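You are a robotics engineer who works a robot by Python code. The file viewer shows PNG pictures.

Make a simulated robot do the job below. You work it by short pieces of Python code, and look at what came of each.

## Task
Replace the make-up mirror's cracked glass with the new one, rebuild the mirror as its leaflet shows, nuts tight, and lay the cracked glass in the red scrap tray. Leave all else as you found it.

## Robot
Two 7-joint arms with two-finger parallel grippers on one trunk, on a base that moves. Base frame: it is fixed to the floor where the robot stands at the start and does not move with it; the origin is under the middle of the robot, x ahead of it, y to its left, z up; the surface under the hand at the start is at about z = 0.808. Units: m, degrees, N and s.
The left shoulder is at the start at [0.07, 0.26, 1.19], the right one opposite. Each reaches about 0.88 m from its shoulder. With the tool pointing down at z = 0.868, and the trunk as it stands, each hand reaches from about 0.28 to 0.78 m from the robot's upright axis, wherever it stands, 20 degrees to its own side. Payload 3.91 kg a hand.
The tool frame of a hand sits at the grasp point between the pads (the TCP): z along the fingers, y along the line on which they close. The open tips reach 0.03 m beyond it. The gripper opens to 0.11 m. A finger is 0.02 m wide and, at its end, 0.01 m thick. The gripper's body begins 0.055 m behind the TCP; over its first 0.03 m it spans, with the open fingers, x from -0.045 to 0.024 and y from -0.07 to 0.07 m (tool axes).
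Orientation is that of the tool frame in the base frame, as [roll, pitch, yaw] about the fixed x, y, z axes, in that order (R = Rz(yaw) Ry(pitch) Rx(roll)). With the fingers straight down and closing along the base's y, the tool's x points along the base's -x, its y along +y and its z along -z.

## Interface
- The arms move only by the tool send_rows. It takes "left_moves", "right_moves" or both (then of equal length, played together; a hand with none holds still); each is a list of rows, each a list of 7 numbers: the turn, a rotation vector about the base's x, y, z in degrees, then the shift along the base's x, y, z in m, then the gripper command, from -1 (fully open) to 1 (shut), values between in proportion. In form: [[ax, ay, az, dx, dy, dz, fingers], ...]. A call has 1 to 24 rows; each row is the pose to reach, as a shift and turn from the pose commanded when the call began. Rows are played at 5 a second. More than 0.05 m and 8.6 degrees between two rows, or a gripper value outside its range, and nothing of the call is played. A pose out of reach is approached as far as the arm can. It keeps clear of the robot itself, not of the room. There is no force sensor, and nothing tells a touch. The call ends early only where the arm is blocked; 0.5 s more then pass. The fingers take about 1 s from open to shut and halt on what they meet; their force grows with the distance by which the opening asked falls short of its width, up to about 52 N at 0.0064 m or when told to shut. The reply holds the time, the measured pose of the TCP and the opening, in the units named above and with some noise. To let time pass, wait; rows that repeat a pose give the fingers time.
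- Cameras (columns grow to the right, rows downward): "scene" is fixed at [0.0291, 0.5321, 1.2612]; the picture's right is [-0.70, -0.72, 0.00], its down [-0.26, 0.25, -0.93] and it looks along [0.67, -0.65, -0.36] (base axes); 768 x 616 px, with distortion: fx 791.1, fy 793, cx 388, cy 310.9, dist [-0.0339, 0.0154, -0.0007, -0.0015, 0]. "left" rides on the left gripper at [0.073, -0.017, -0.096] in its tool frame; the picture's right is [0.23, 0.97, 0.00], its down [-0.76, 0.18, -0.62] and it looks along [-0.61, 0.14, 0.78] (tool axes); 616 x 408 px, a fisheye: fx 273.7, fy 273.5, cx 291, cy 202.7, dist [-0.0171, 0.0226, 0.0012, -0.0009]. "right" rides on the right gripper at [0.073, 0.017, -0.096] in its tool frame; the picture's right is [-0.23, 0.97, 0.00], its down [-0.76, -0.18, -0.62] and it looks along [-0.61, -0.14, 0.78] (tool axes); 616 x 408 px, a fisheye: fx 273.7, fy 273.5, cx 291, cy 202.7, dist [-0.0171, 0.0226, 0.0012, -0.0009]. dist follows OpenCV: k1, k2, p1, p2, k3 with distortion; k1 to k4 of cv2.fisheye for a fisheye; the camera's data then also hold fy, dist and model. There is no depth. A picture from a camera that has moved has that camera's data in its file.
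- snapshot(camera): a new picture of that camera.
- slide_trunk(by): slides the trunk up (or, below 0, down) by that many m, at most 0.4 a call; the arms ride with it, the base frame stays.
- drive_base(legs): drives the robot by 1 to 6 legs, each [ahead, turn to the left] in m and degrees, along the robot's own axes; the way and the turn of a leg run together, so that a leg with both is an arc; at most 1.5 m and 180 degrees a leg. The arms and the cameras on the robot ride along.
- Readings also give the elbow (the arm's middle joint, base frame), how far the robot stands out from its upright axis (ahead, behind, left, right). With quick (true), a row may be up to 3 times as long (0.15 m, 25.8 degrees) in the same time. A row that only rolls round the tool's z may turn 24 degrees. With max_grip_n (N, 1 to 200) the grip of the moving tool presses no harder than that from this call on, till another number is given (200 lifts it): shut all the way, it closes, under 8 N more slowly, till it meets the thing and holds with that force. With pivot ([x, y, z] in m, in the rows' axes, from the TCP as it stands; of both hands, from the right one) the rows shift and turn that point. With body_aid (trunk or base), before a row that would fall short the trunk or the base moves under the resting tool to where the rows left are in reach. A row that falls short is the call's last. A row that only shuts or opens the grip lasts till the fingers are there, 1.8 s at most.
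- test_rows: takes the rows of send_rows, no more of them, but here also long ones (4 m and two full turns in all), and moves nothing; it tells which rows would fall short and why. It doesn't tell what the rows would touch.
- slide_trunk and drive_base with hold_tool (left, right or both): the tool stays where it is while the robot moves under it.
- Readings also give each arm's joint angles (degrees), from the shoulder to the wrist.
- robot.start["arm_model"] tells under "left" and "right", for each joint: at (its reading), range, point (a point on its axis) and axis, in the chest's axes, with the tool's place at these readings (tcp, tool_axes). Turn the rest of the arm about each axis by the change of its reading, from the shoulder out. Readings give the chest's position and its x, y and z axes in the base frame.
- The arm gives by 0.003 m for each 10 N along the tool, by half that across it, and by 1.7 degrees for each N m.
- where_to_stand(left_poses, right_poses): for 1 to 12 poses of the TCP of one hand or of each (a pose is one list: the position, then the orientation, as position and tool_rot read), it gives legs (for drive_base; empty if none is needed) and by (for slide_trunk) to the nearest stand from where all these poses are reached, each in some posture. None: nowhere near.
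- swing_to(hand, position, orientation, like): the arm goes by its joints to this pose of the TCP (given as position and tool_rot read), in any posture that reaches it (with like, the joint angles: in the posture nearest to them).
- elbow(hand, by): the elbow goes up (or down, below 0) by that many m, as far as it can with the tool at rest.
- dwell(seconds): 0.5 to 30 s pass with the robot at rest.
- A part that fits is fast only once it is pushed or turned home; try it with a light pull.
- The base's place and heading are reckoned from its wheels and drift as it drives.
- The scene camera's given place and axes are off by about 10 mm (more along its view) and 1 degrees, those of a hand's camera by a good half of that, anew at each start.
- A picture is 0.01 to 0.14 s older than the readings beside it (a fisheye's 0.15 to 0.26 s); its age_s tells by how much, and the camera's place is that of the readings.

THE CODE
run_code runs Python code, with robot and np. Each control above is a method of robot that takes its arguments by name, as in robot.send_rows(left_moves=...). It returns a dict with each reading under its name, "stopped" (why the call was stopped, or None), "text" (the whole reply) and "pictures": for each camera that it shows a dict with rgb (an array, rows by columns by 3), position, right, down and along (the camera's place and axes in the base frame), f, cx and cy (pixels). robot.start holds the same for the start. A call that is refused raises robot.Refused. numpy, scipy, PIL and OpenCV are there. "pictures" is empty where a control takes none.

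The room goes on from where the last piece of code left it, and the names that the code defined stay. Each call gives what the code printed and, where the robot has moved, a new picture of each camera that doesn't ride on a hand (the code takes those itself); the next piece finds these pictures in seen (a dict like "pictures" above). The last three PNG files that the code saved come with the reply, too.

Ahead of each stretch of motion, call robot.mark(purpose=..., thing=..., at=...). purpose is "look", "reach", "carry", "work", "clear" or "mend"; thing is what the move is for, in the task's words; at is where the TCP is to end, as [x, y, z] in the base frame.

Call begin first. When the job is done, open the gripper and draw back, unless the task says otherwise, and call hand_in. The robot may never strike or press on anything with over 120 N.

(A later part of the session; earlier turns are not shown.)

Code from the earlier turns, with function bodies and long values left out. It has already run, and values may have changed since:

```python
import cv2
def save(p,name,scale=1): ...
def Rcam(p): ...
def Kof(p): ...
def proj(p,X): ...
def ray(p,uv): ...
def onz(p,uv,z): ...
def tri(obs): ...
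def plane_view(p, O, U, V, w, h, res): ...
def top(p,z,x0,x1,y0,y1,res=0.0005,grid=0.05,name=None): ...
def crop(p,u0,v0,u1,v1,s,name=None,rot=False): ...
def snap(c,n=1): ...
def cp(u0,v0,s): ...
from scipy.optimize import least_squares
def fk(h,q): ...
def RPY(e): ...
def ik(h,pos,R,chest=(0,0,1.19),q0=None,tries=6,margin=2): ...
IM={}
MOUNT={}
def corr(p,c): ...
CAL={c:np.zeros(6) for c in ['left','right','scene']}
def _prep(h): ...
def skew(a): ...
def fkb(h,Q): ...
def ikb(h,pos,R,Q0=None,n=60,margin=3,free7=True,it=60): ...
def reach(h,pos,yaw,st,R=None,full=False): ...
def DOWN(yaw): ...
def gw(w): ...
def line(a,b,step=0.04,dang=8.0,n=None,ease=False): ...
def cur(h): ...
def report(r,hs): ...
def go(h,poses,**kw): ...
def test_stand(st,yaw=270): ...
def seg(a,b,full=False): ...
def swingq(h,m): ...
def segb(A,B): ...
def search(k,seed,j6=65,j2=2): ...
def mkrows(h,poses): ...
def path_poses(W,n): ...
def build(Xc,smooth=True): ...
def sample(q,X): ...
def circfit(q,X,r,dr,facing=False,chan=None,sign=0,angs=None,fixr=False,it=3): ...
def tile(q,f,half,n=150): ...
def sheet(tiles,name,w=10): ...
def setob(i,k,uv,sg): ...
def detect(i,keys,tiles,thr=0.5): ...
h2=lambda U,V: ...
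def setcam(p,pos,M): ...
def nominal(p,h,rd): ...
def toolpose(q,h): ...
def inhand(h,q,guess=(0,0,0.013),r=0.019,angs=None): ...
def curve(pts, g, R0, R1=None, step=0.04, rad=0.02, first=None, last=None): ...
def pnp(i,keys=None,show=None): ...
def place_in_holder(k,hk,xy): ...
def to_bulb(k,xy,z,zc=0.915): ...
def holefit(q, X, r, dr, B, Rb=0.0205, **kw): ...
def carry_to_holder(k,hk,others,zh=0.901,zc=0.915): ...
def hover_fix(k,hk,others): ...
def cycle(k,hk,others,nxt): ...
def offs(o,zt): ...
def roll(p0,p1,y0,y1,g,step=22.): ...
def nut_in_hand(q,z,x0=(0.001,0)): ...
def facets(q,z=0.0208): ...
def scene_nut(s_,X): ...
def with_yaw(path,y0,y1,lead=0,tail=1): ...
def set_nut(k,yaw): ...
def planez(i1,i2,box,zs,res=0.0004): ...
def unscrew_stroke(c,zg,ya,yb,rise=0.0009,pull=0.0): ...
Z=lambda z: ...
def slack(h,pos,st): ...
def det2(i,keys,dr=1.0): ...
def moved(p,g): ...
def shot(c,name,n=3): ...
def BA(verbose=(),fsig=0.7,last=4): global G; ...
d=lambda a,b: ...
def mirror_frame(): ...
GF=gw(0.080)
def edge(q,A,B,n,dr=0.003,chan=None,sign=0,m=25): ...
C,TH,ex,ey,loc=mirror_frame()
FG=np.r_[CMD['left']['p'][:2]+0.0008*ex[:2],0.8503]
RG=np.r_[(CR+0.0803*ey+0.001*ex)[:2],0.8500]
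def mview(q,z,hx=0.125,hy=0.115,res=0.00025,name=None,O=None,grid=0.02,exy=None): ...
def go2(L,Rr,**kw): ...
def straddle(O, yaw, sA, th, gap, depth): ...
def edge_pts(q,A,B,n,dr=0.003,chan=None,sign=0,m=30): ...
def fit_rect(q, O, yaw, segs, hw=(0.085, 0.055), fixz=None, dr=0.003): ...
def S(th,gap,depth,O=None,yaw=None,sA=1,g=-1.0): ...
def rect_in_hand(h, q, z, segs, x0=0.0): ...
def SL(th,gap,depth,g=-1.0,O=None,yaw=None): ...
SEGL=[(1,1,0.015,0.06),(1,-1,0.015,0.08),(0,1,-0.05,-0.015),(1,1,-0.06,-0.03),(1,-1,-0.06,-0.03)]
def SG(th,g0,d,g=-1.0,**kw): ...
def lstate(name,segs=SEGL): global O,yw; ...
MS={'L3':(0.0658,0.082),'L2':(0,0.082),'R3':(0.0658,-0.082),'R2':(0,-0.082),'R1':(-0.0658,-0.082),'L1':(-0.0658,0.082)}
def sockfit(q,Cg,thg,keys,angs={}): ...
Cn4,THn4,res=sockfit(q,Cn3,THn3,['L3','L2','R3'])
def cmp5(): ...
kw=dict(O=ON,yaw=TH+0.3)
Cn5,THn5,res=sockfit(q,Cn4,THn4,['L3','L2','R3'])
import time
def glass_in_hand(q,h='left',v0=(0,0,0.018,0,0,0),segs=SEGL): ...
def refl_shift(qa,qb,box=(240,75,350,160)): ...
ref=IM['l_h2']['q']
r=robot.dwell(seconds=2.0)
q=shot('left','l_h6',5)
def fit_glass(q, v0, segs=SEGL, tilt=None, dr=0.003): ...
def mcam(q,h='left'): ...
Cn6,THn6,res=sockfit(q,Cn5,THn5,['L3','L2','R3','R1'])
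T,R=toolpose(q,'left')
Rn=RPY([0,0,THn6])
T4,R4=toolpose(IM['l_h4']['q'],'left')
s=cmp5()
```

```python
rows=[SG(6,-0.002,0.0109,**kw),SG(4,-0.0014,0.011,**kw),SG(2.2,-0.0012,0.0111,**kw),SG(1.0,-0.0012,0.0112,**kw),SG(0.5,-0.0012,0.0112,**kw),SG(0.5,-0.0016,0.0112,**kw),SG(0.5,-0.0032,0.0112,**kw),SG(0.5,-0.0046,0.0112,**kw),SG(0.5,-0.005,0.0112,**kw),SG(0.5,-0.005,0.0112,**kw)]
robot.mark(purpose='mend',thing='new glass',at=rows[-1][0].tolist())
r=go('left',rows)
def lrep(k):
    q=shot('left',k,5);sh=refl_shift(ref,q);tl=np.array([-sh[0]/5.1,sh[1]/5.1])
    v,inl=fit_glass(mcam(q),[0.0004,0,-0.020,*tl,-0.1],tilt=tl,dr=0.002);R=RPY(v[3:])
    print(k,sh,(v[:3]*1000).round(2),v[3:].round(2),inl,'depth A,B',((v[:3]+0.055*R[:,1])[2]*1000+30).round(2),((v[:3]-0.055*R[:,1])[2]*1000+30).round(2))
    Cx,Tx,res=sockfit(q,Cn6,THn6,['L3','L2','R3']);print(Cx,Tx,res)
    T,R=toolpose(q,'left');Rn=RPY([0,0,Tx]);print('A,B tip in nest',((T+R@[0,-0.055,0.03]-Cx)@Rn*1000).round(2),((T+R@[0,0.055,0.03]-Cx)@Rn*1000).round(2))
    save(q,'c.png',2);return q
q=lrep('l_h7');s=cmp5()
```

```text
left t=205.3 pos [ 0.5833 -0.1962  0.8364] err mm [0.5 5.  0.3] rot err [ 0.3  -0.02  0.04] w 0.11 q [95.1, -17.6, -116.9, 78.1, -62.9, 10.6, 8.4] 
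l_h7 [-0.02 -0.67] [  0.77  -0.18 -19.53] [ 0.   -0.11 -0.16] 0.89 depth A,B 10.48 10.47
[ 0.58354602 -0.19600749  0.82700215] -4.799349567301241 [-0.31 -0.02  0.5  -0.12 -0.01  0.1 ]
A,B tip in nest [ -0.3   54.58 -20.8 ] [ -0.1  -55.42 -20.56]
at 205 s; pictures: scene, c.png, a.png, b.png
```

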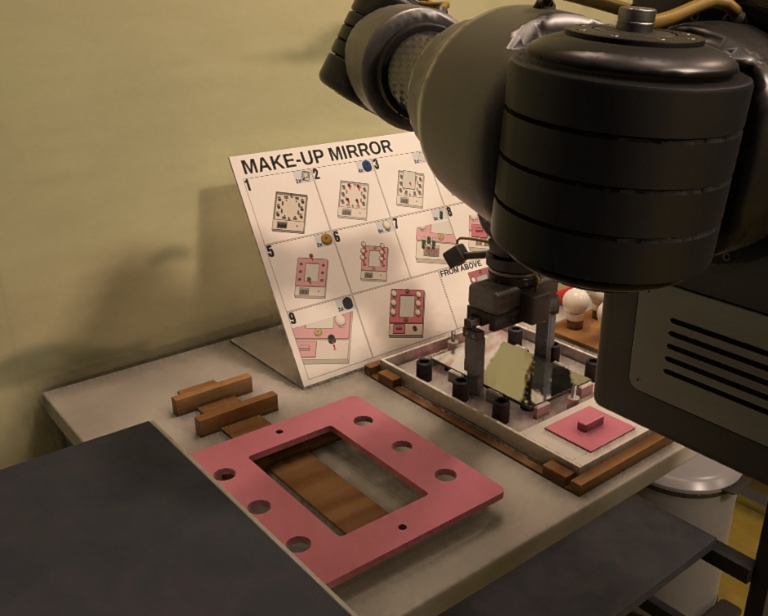

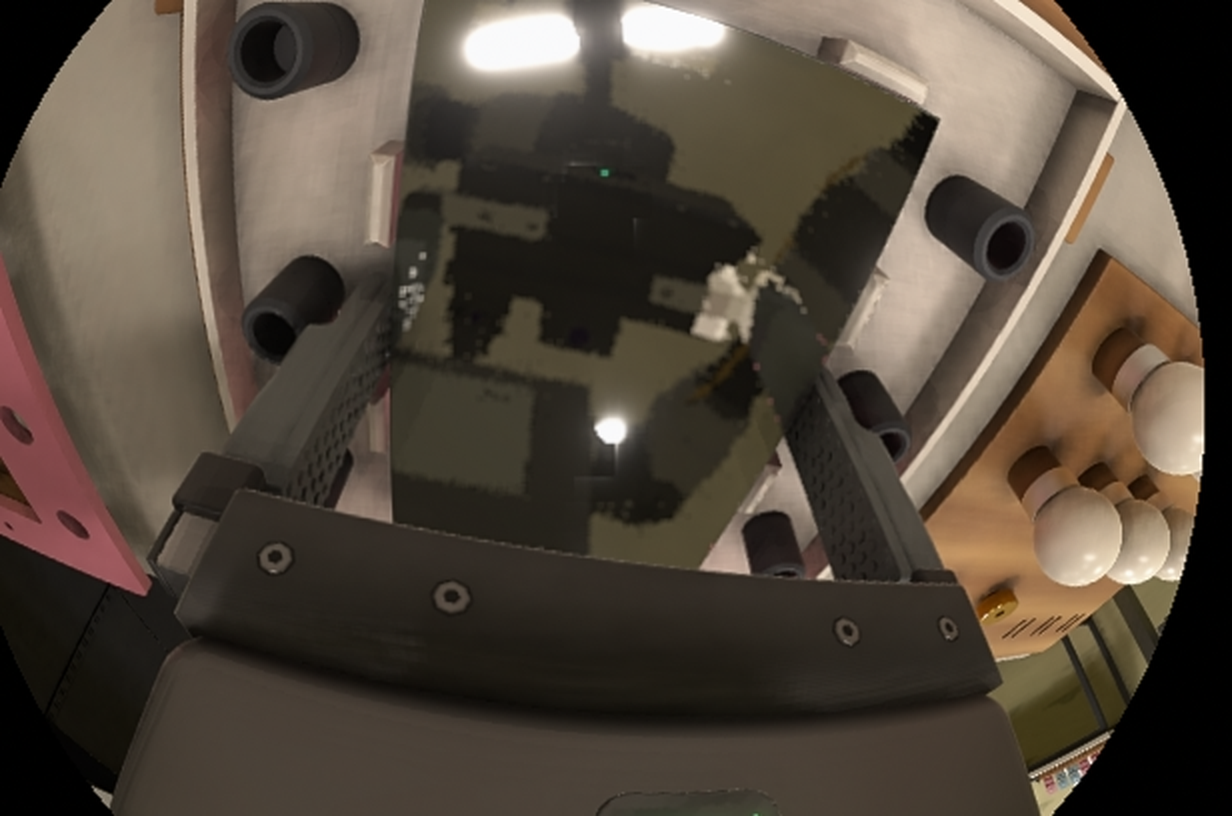

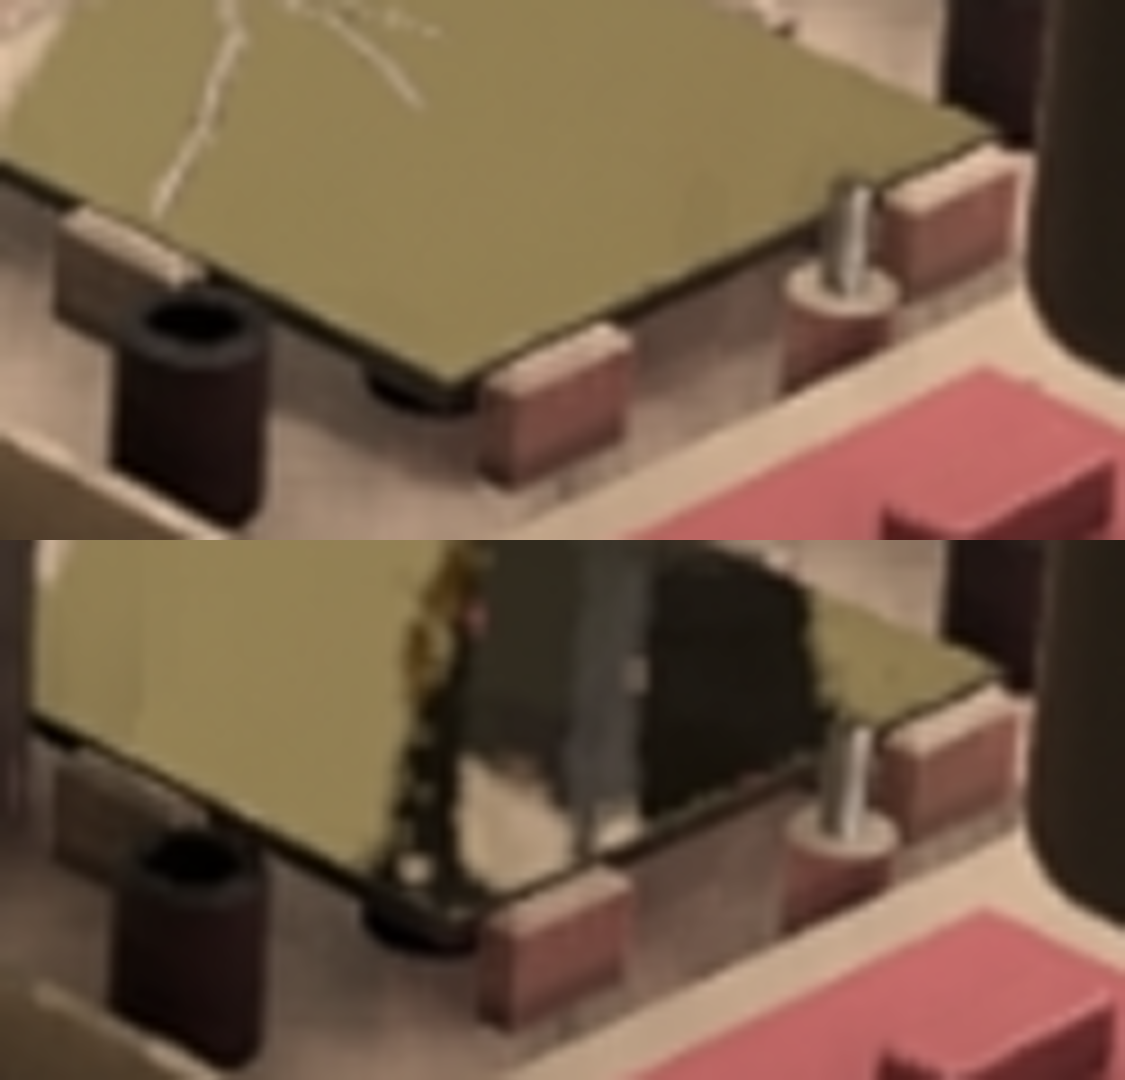

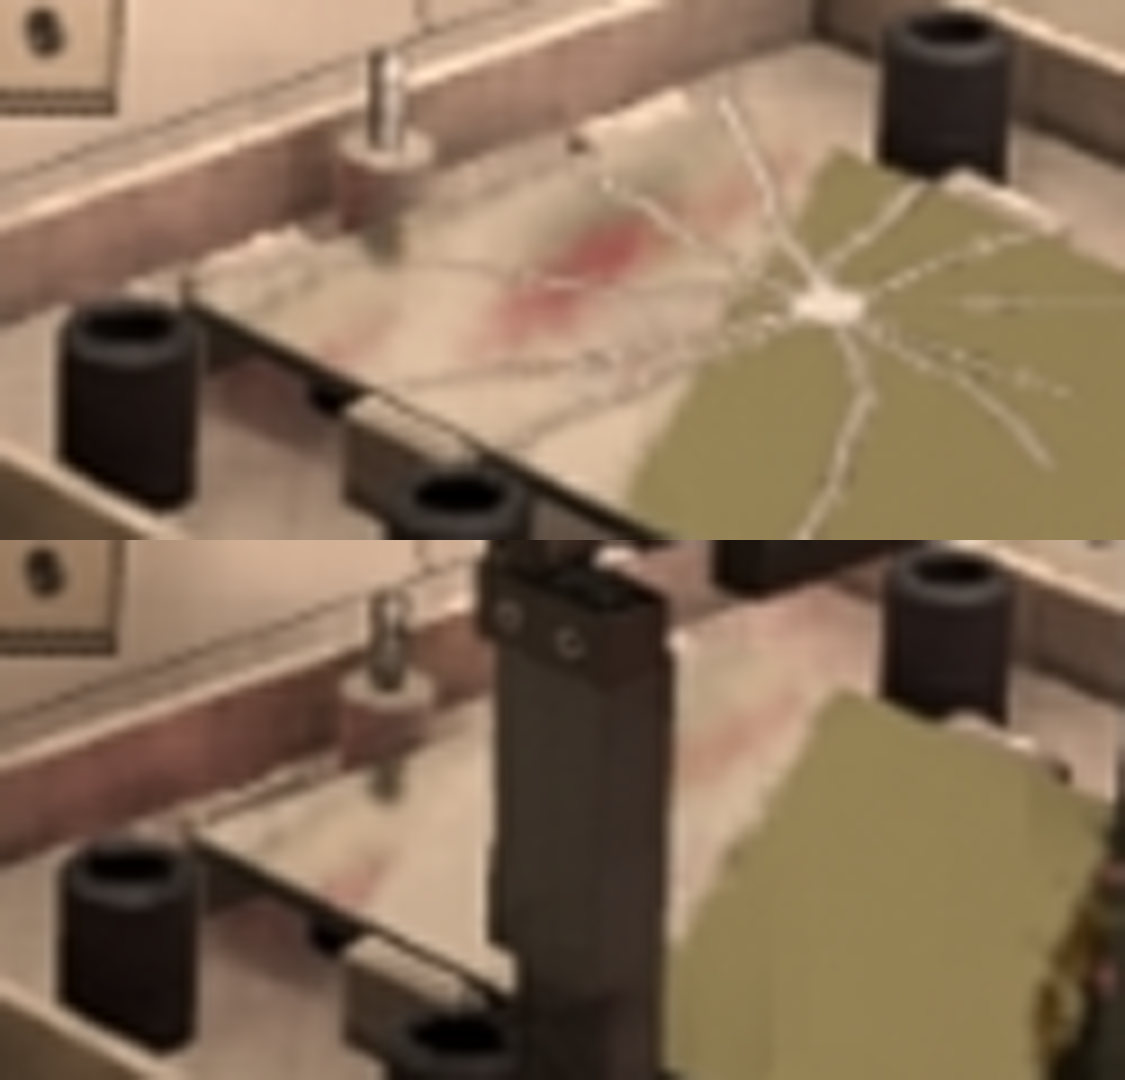

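```python
rows=[SG(1.5,-0.004,0.0112,**kw),SG(2.6,-0.0036,0.0112,**kw),SG(3.6,-0.0035,0.0111,**kw),SG(3.9,-0.0035,0.0111,**kw),SG(3.9,-0.0035,0.0111,**kw)]
robot.mark(purpose='clear',thing='new glass',at=SG(8,0,0.0105,**kw)[0].tolist())
r=go('left',rows)
s=cmp5()
q=shot('left','l_h8',5);print(refl_shift(ref,q));save(q,'c.png',2)
```

```text
left t=206.4 pos [ 0.5827 -0.1972  0.84  ] err mm [-0.4  1.1  0.6] rot err [0.42 0.27 0.14] w 0.11 q [95.0, -14.5, -115.4, 81.7, -60.8, 8.1, 9.0] 
[-8.7  -5.55]
at 206 s; pictures: scene, a.png, b.png, c.png
```

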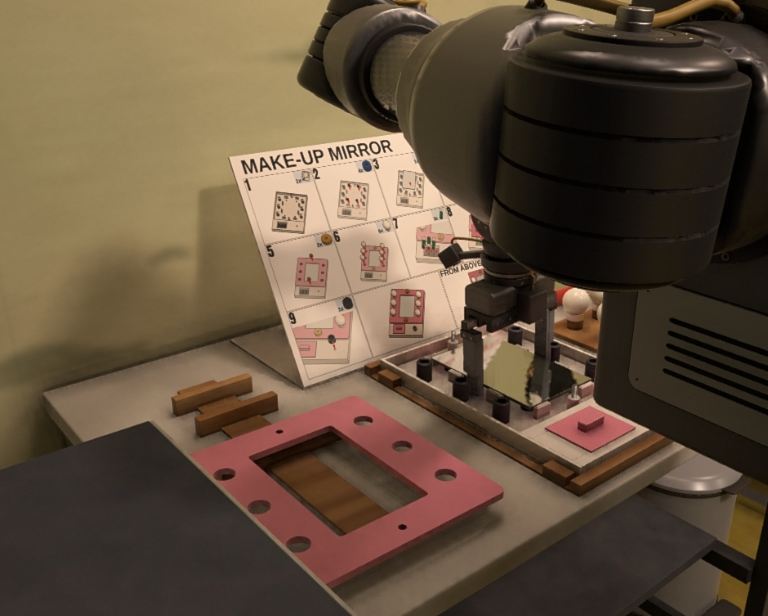

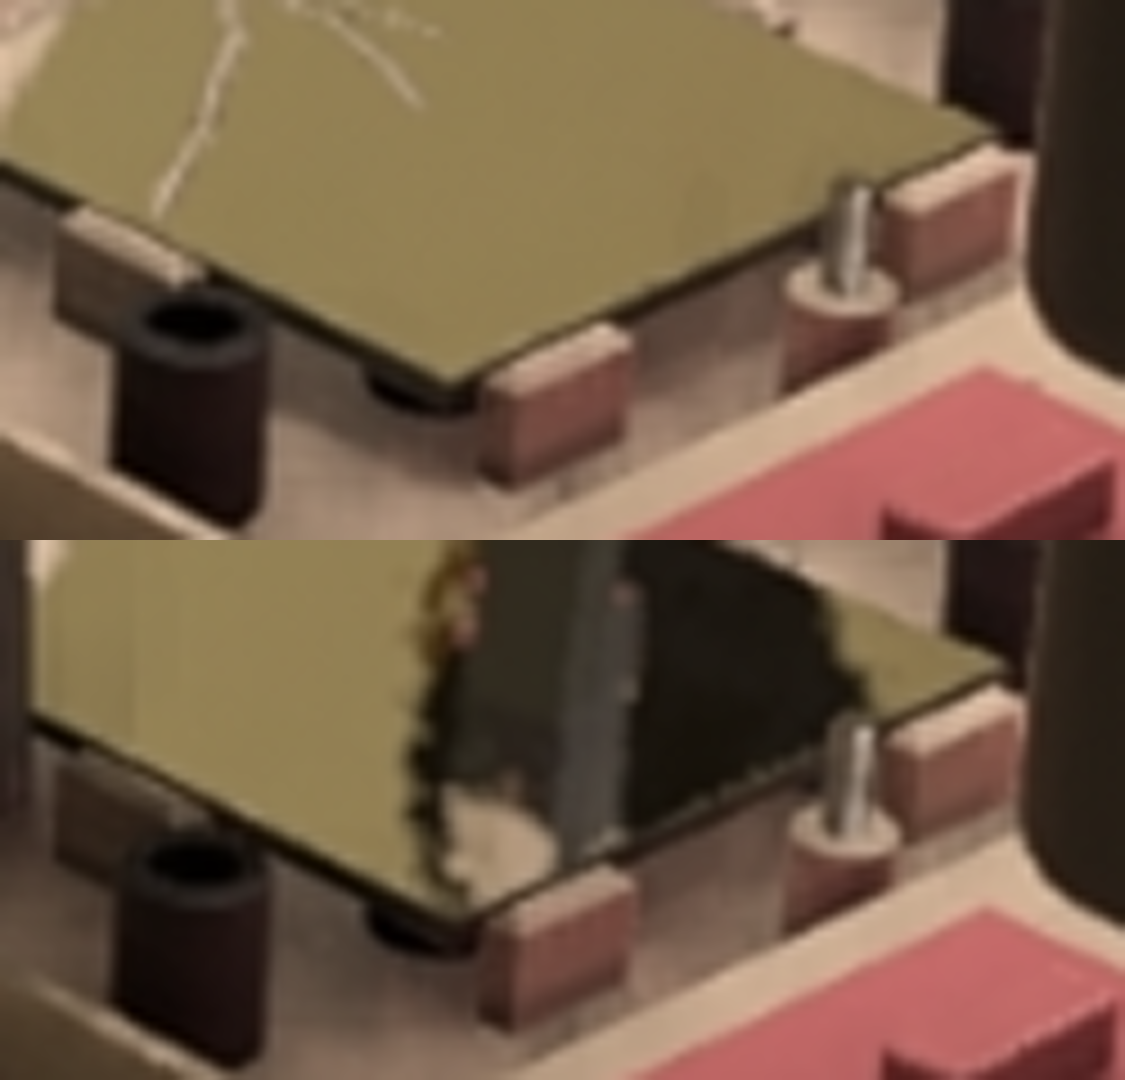

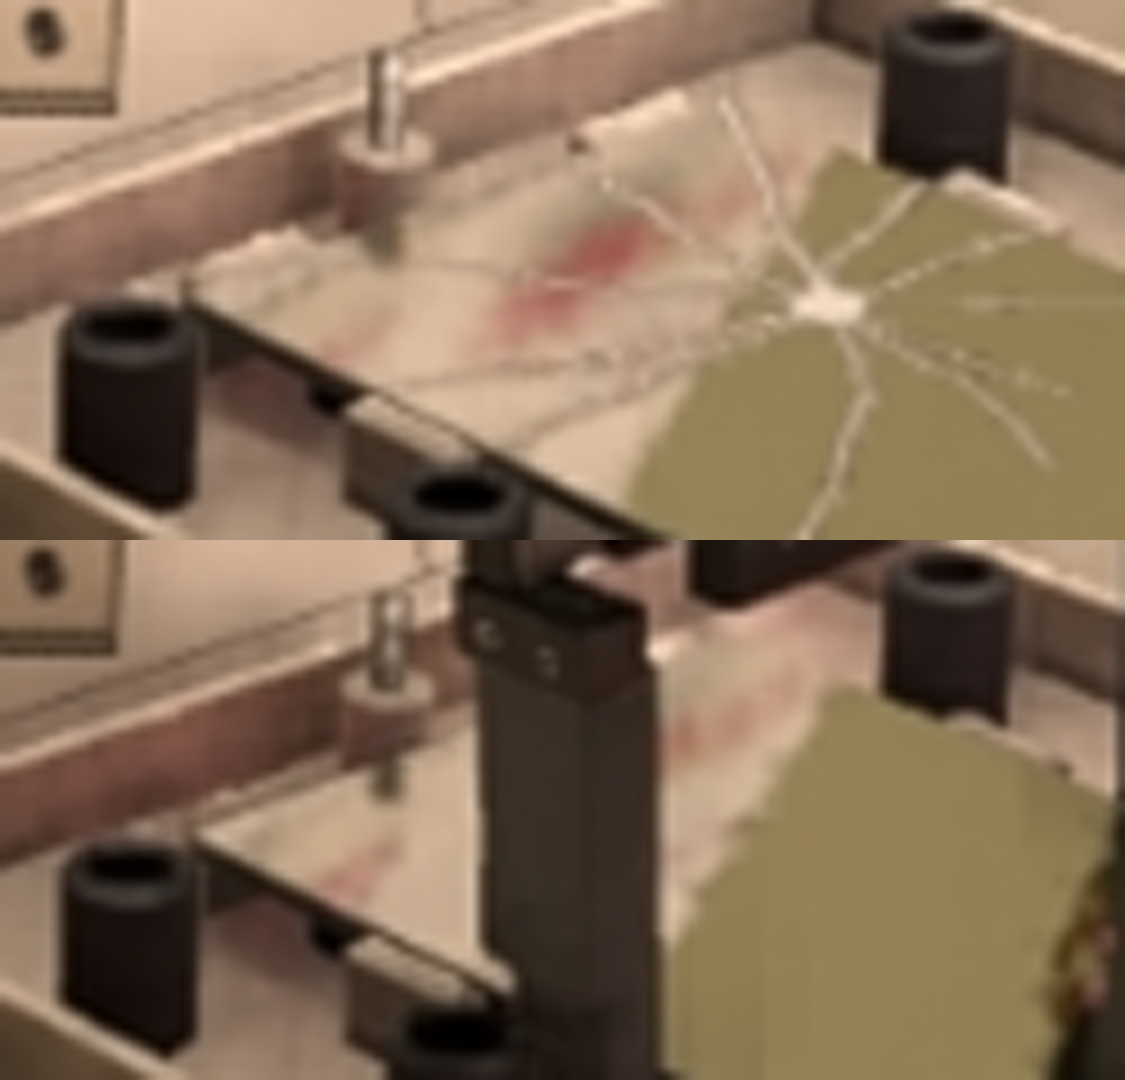

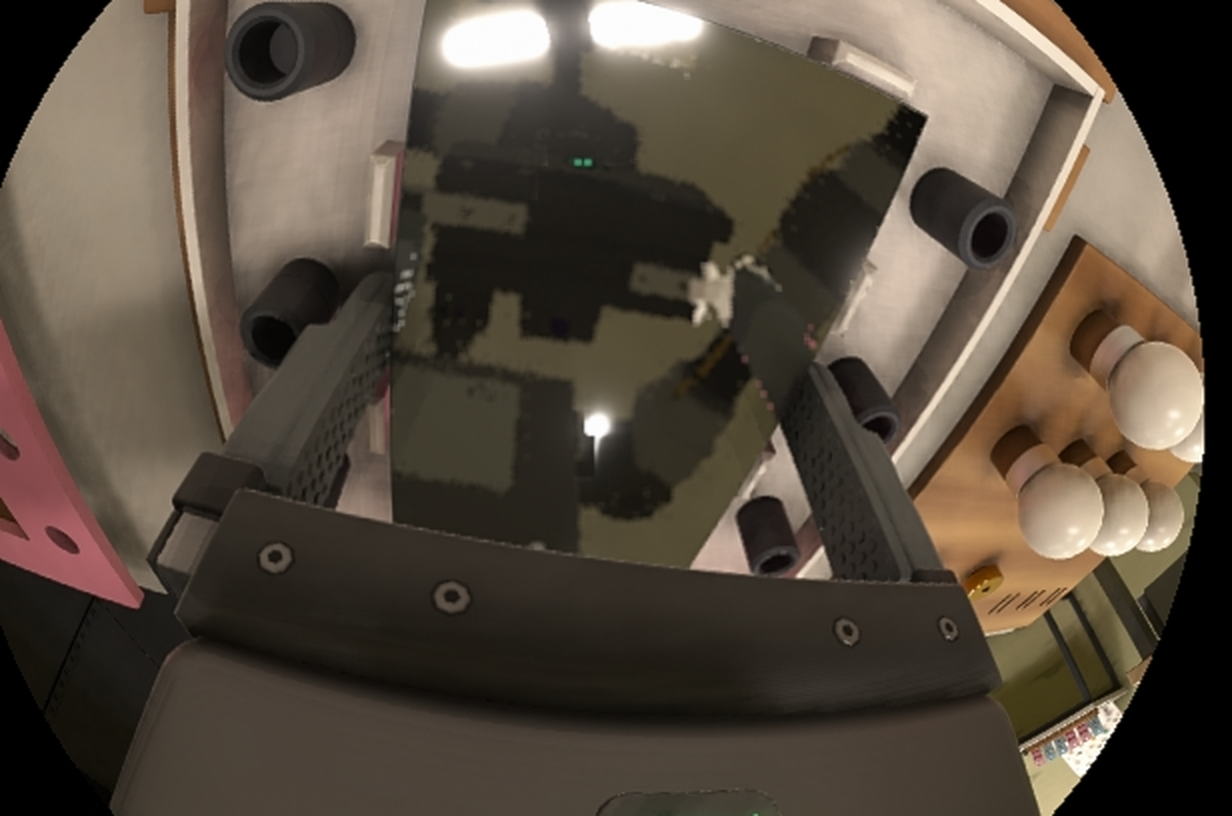

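```python
rows=[SG(5.8,-0.0033,0.011,**kw),SG(7.8,-0.003,0.0108,**kw),SG(8.2,-0.0008,0.0107,**kw),SG(8.2,0.0008,0.010,**kw)]
p,R,g=rows[-1]
rows+=[(p-R[:,2]*0.006,R,g),(p-R[:,2]*0.014,R,g),(p-R[:,2]*0.014+[0,0,0.012],R,g),(p-R[:,2]*0.014+[0,0,0.02],R,g)]
robot.mark(purpose='clear',thing='new glass',at=rows[-1][0].tolist())
r=go('left',rows)
s=cmp5()
q=shot('left','l_h9',5);save(q,'c.png',2)
```

```text
left t=208.4 pos [ 0.5824 -0.1883  0.8786] err mm [-1.4  1.5  0.4] rot err [ 0.09 -0.11  0.14] w 0.11 q [98.6, -9.0, -111.8, 89.8, -58.8, 6.9, 11.4]
at 208 s; pictures: scene, a.png, b.png, c.png
```

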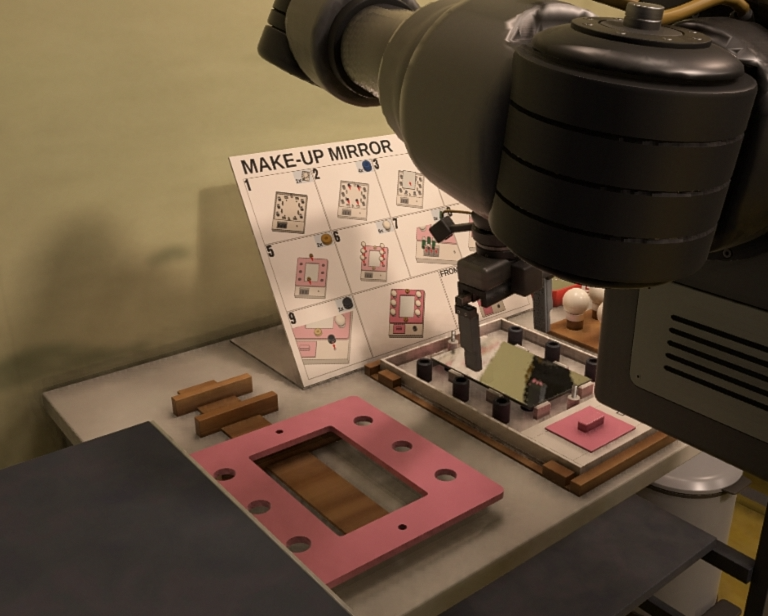

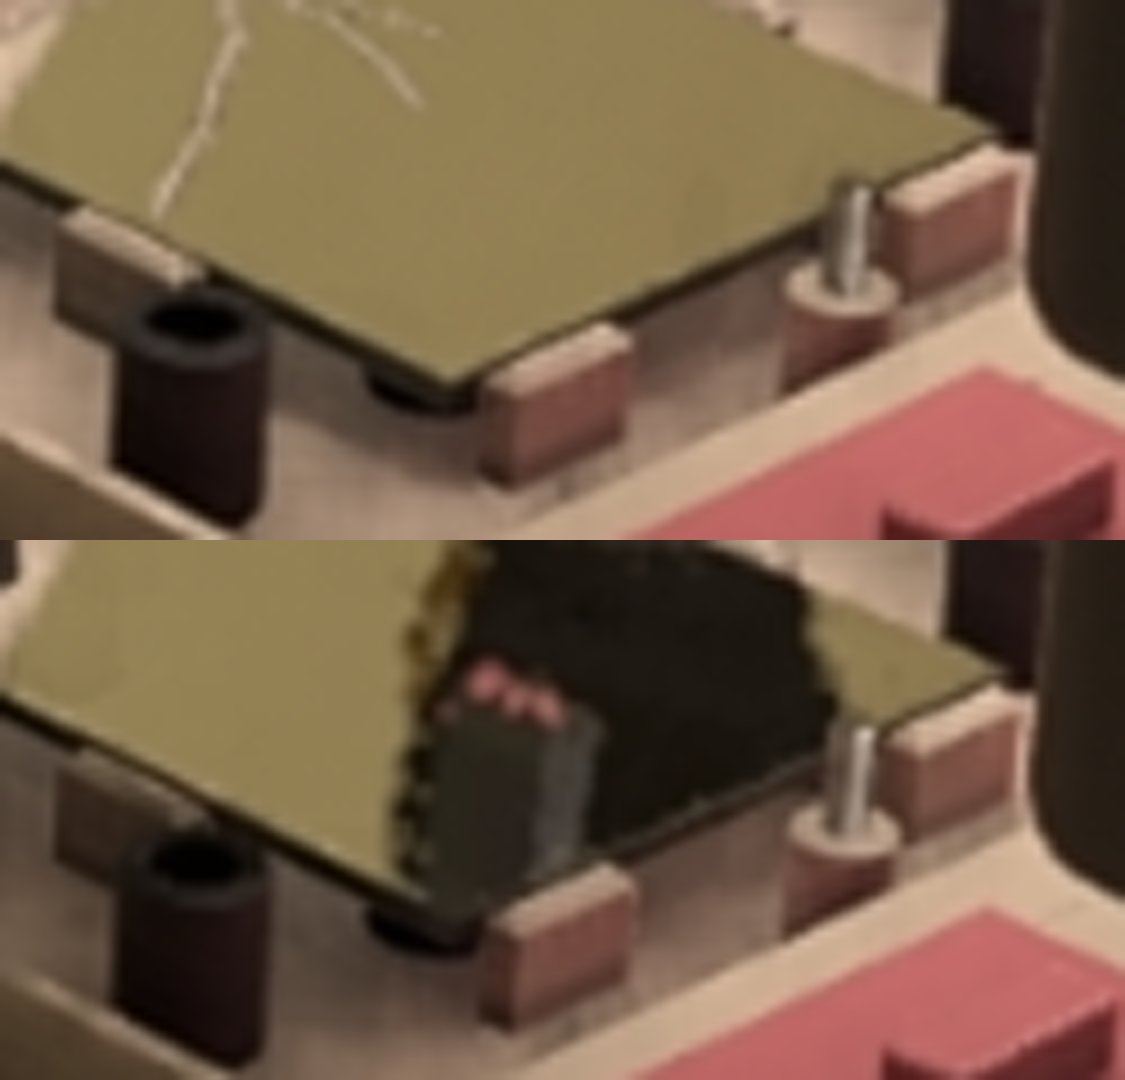

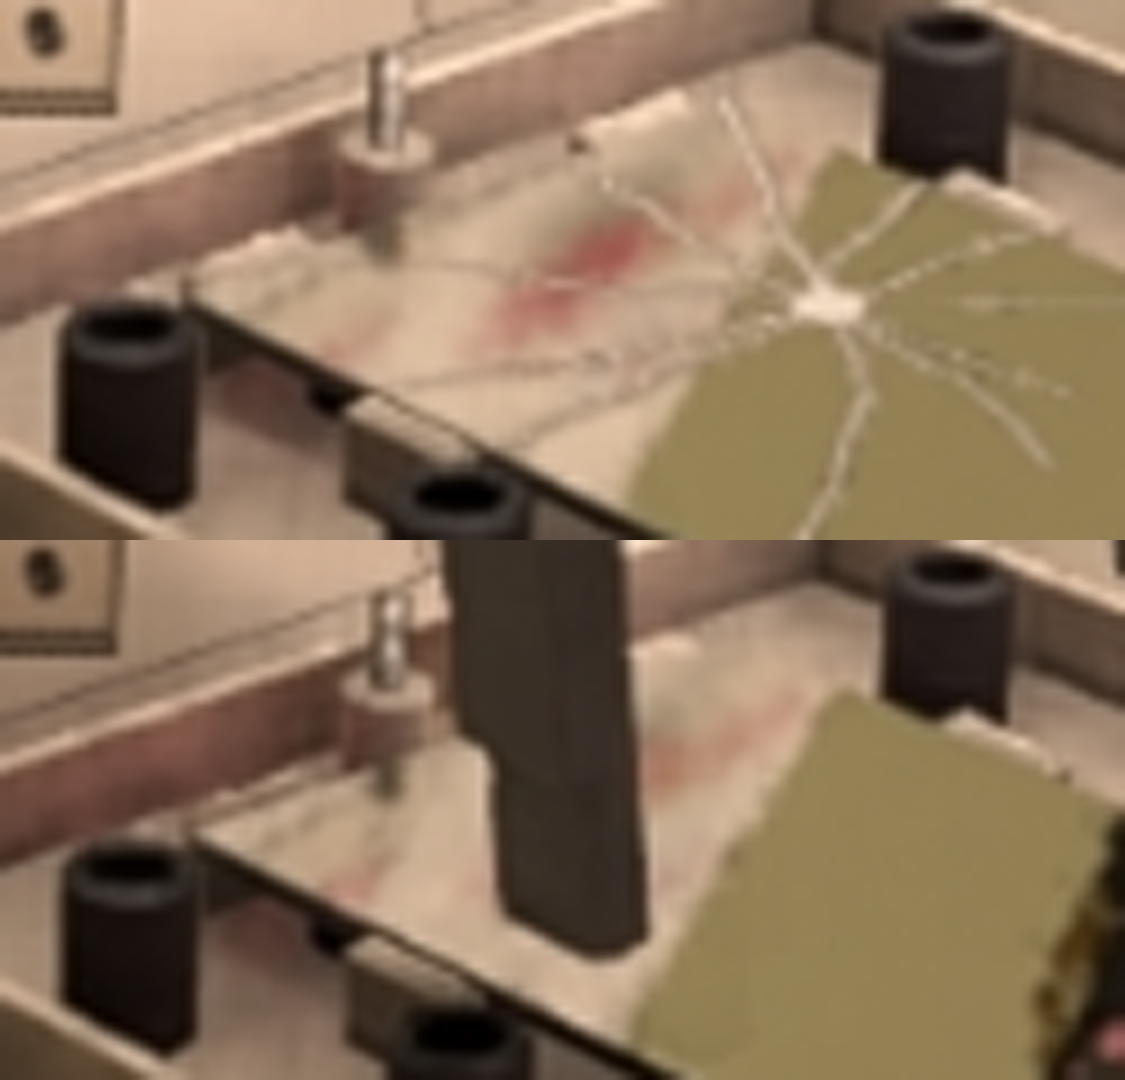

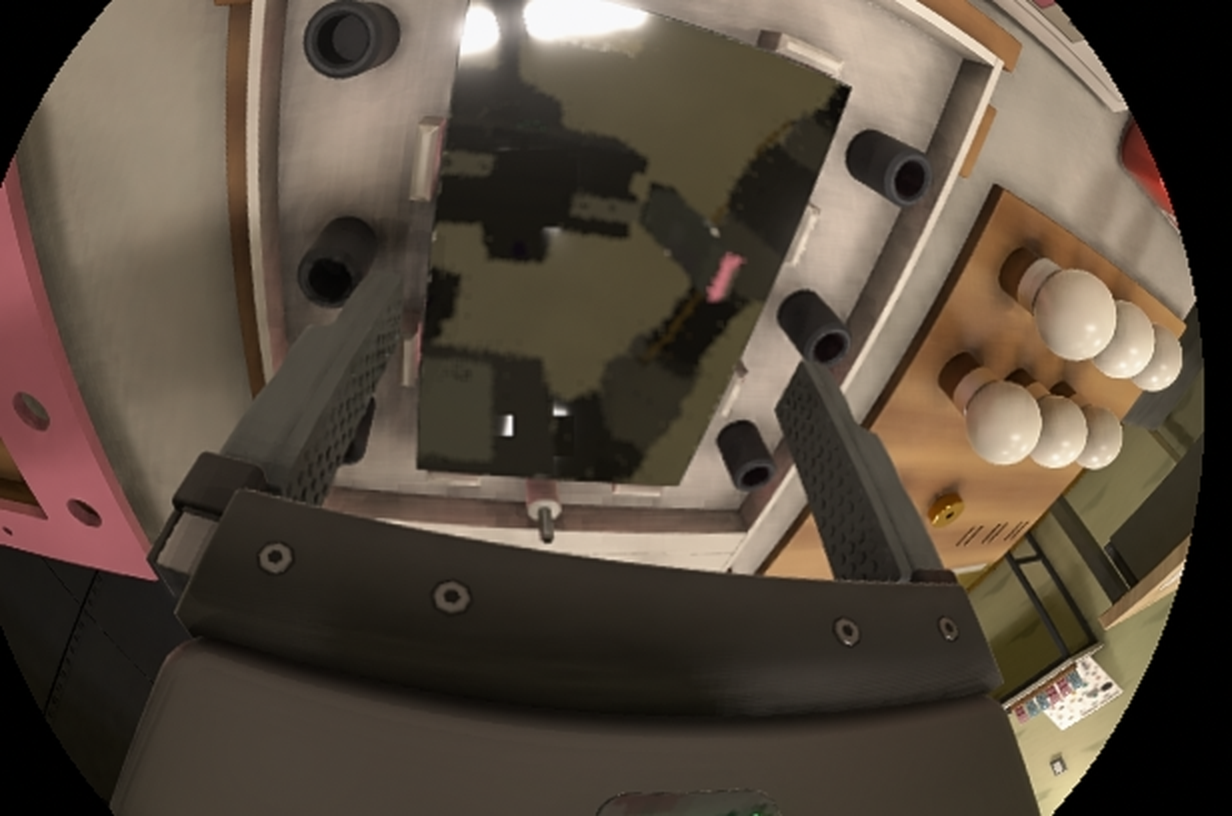

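```python
tiles=[];Cx,Tx,res=sockfit(q,Cn6,THn6,['L3','L2','R3','R2','R1']);print(Cx,Tx,res,C,TH)
print(RG,FG,GF,[ (k,IM[k]['cmd'][0].round(4),np.degrees(np.arctan2(IM[k]['cmd'][1][1,0],IM[k]['cmd'][1][0,0]))) for k in('l_f0','l_f1','l_f2','l_f3')])
p0,R0,_=cur('left');RF=DOWN(TH)
hovF=np.r_[IM['l_f3']['cmd'][0][:2],0.872]
path=curve([p0,p0+[0,0.03,0.012],np.r_[hovF[:2]-[0,0.04],0.892],hovF],(-1.0,GF),R0,RF,step=0.042,rad=0.04)
robot.mark(purpose='reach',thing='pink frame',at=[hovF[0],hovF[1],0.85])
r=go('left',path+[path[-1]])
q=shot('left','l_f4',5);save(q,'a.png',2);save(IM['l_f3']['q'],'b.png',2);save(IM['l_f1']['q'],'c.png',2)
```

```text
[ 0.58283035 -0.19685455  0.82937471] -4.666900964191373 [ 0.09  0.41 -0.84 -1.1   0.    0.09  0.04  0.1   0.33 -0.14] [ 0.58398316 -0.19705917  0.8263585 ] -5.040458271179529
[0.5513688  0.19705715 0.85      ] [ 0.59217363 -0.11856378  0.8503    ] -0.4545454545454546 [('l_f0', array([ 0.5914, -0.1185,  0.8823]), np.float64(-5.045121215165555)), ('l_f1', array([ 0.5922, -0.1186,  0.8503]), np.float64(-5.045121215165563)), ('l_f2', array([ 0.5922, -0.1186,  0.8723]), np.float64(-5.045121215165563)), ('l_f3', array([0.5514, 0.1971, 0.85  ]), np.float64(-5.045121215165563))]
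left t=211.9 pos [0.55   0.1993 0.8723] err mm [-1.4  2.2  0.3] rot err [-0.4   0.04 -0.16] w 0.0803 q [106.0, 43.9, -126.2, 132.5, -63.4, -7.6, -6.0]
at 212 s; pictures: scene, a.png, b.png, c.png
```

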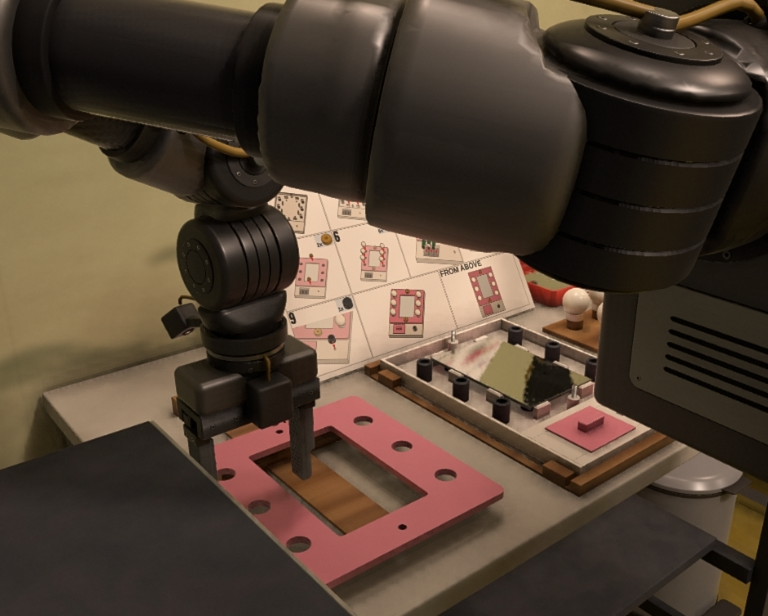

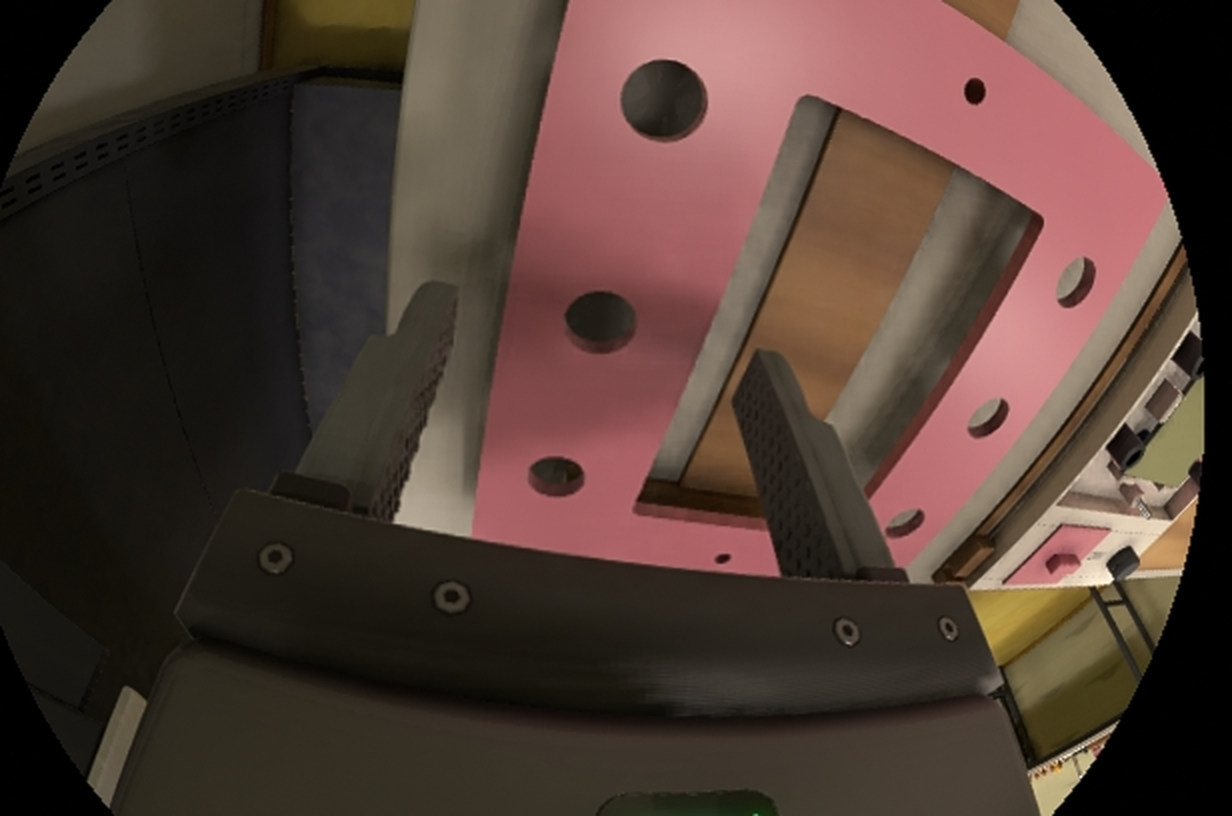

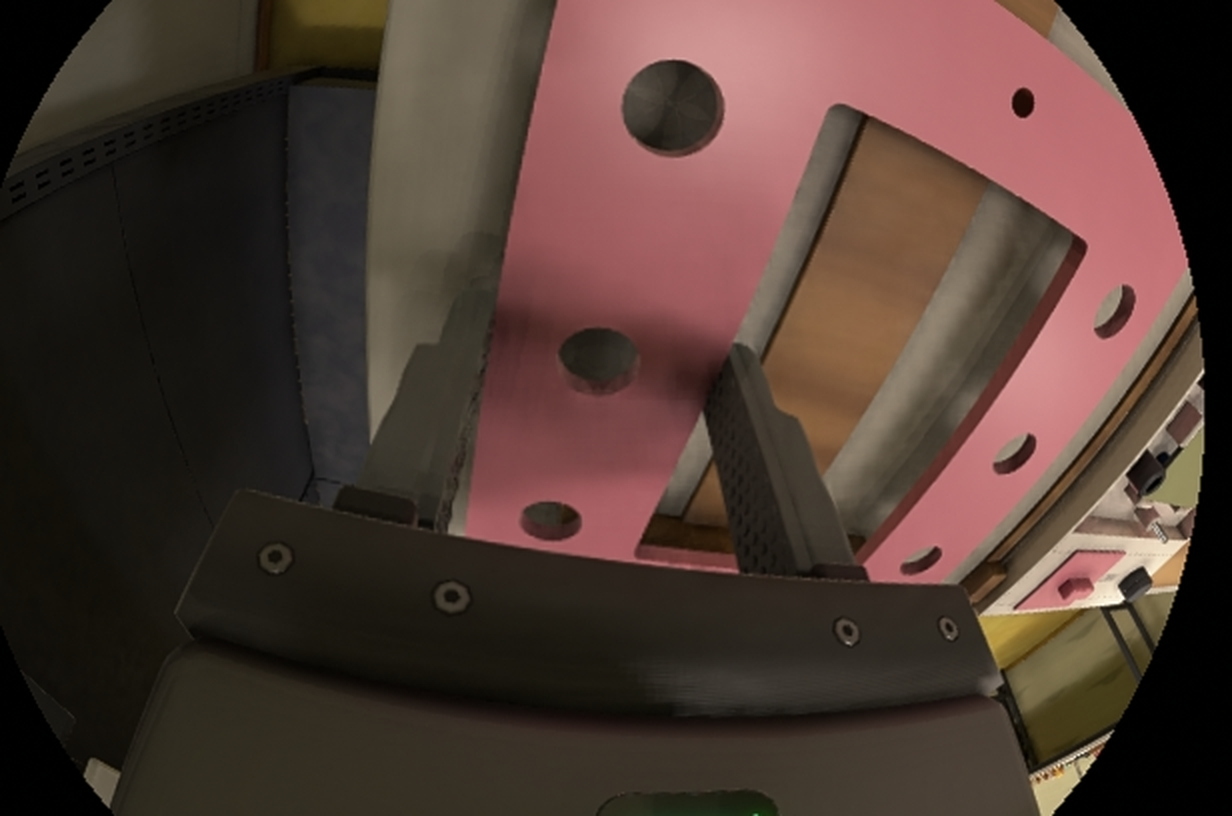

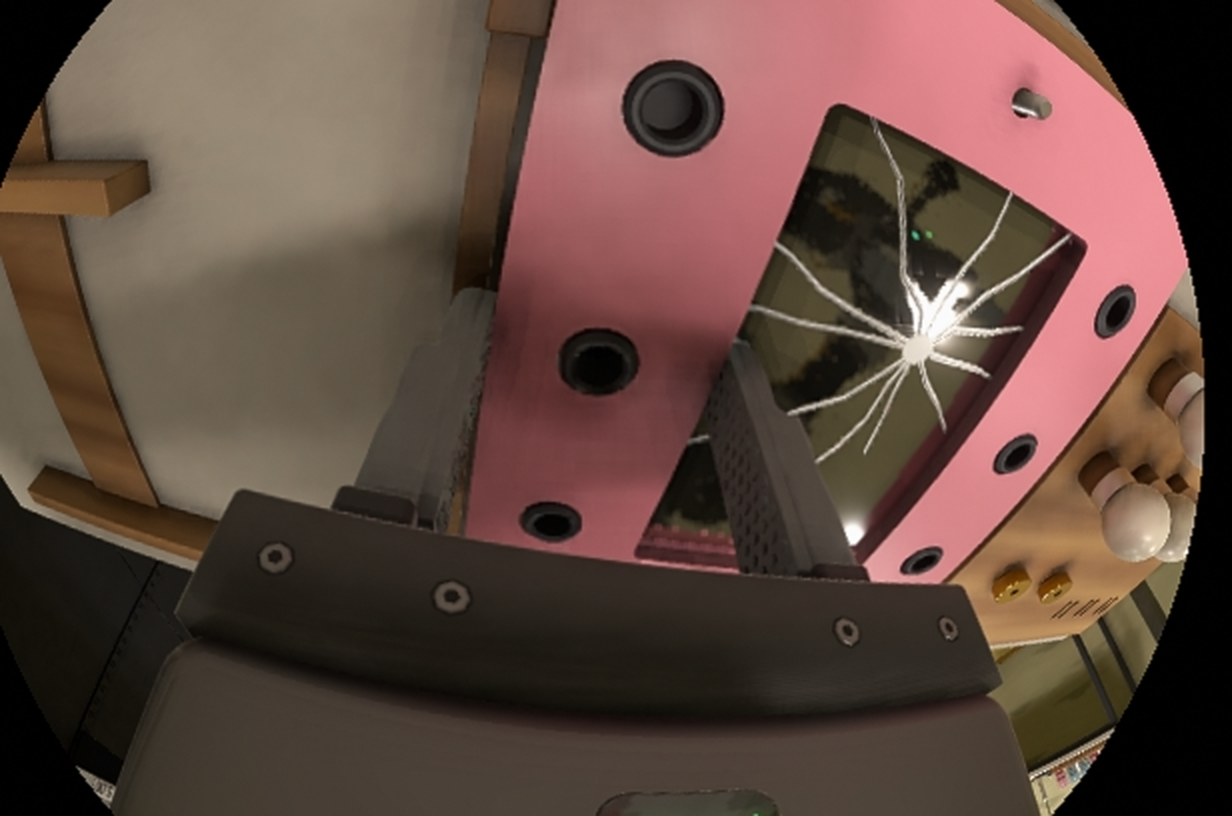

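```python
def framefit(q,Cg,thg,keys=('L1','L2','L3','R1','R2','R3'),dr=0.004,free=False):
    v=np.r_[Cg,0,0,thg];M=np.array([np.r_[MS[k],0] for k in keys])
    for it in range(2):
        D=[]
        for k,m in zip(keys,M):
            X=v[:3]+RPY(v[3:])@m
            f=circfit(q,X,0.0105,dr if it==0 else 0.002,chan=[1,0,0],sign=1)
            if it: t=tile(q,f,0.016,160);cv2.putText(t,"%s %.2f r%.1f"%(k,f['inl'],f['r']*1000),(2,12),0,0.4,(0,255,0),1);tiles.append(t)
            D.append(f['uv'])
        D=np.array(D)
        s_=least_squares(lambda v:np.r_[(proj(q,v[:3]+M@RPY(v[3:]).T)-D).ravel(),v[3:5]*(0.01 if free else 0.5)],v,x_scale=[1e-3]*3+[.3]*3,loss='soft_l1',f_scale=0.3);v=s_.x
    return v,s_.fun.round(2)
tiles=[]
for k,g in(('l_f1',[0,-0.08,-0.024]),('l_f3',[0,-0.08,-0.024]),('l_f4',[0,-0.082,-0.046])):
    v,res=framefit(mcam(IM[k]['q']),g,0,free=True);print(k,(v[:3]*1000).round(2),v[3:].round(2),res)
sheet(tiles,'a.png',6)
```

```text
l_f1 [ -1.22 -80.2  -23.76] [-0.01 -0.01  0.01] [ 0.06  0.02 -0.01  0.01 -0.04 -0.08  0.06 -0.08  0.04  0.01 -0.09  0.14
 -0.   -0.  ]
l_f3 [ -1.29 -80.19 -23.92] [ 0.02 -0.03 -0.03] [ 0.09  0.02 -0.09  0.02 -0.01 -0.09  0.18 -0.09 -0.01  0.01 -0.12  0.19
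  0.   -0.  ]
l_f4 [ -1.97 -81.24 -45.89] [ 0.36 -0.07 -0.04] [ 0.06  0.04 -0.01 -0.01 -0.04 -0.07  0.03 -0.06  0.04 -0.03 -0.07  0.15
  0.   -0.  ]
at 212 s; pictures: a.png
```

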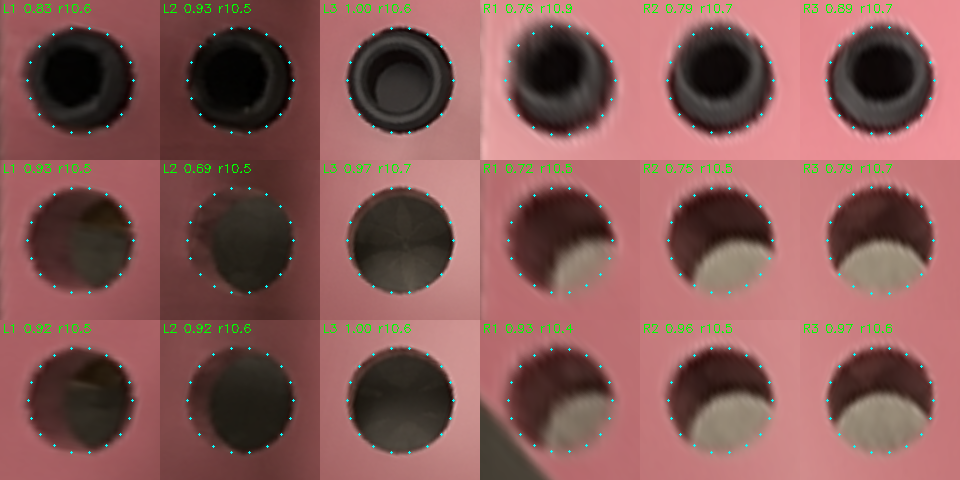

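```python
p0,R0,_=cur('left');e=p0-0.0007*ex;e[2]=0.8508
r=go('left',[(np.r_[e[:2],0.861],RF,GF),(np.r_[e[:2],0.853],RF,GF),(e,RF,GF),(e,RF,GF),(e,RF,1.0)],max_grip_n=45)
q=shot('left','l_f5',5);tiles=[]
v,res=framefit(mcam(q),[-0.0012,-0.08,-0.024],0,free=True);print((v[:3]*1000).round(2),v[3:].round(2),res)
save(q,'a.png',2)
```

```text
left t=213.8 pos [0.5509 0.1976 0.8499] err mm [ 0.2  0.5 -0.9] rot err [-0.4   0.04 -0.16] w 0.0592 q [100.0, 44.6, -123.0, 130.4, -65.0, -10.7, -7.8] 
[ -2.49 -80.15 -25.13] [ 0.35 -0.06 -0.05] [ 0.04  0.05  0.02 -0.   -0.06 -0.09  0.06 -0.1   0.05 -0.02 -0.11  0.22
  0.   -0.  ]
at 214 s; pictures: scene, a.png
```

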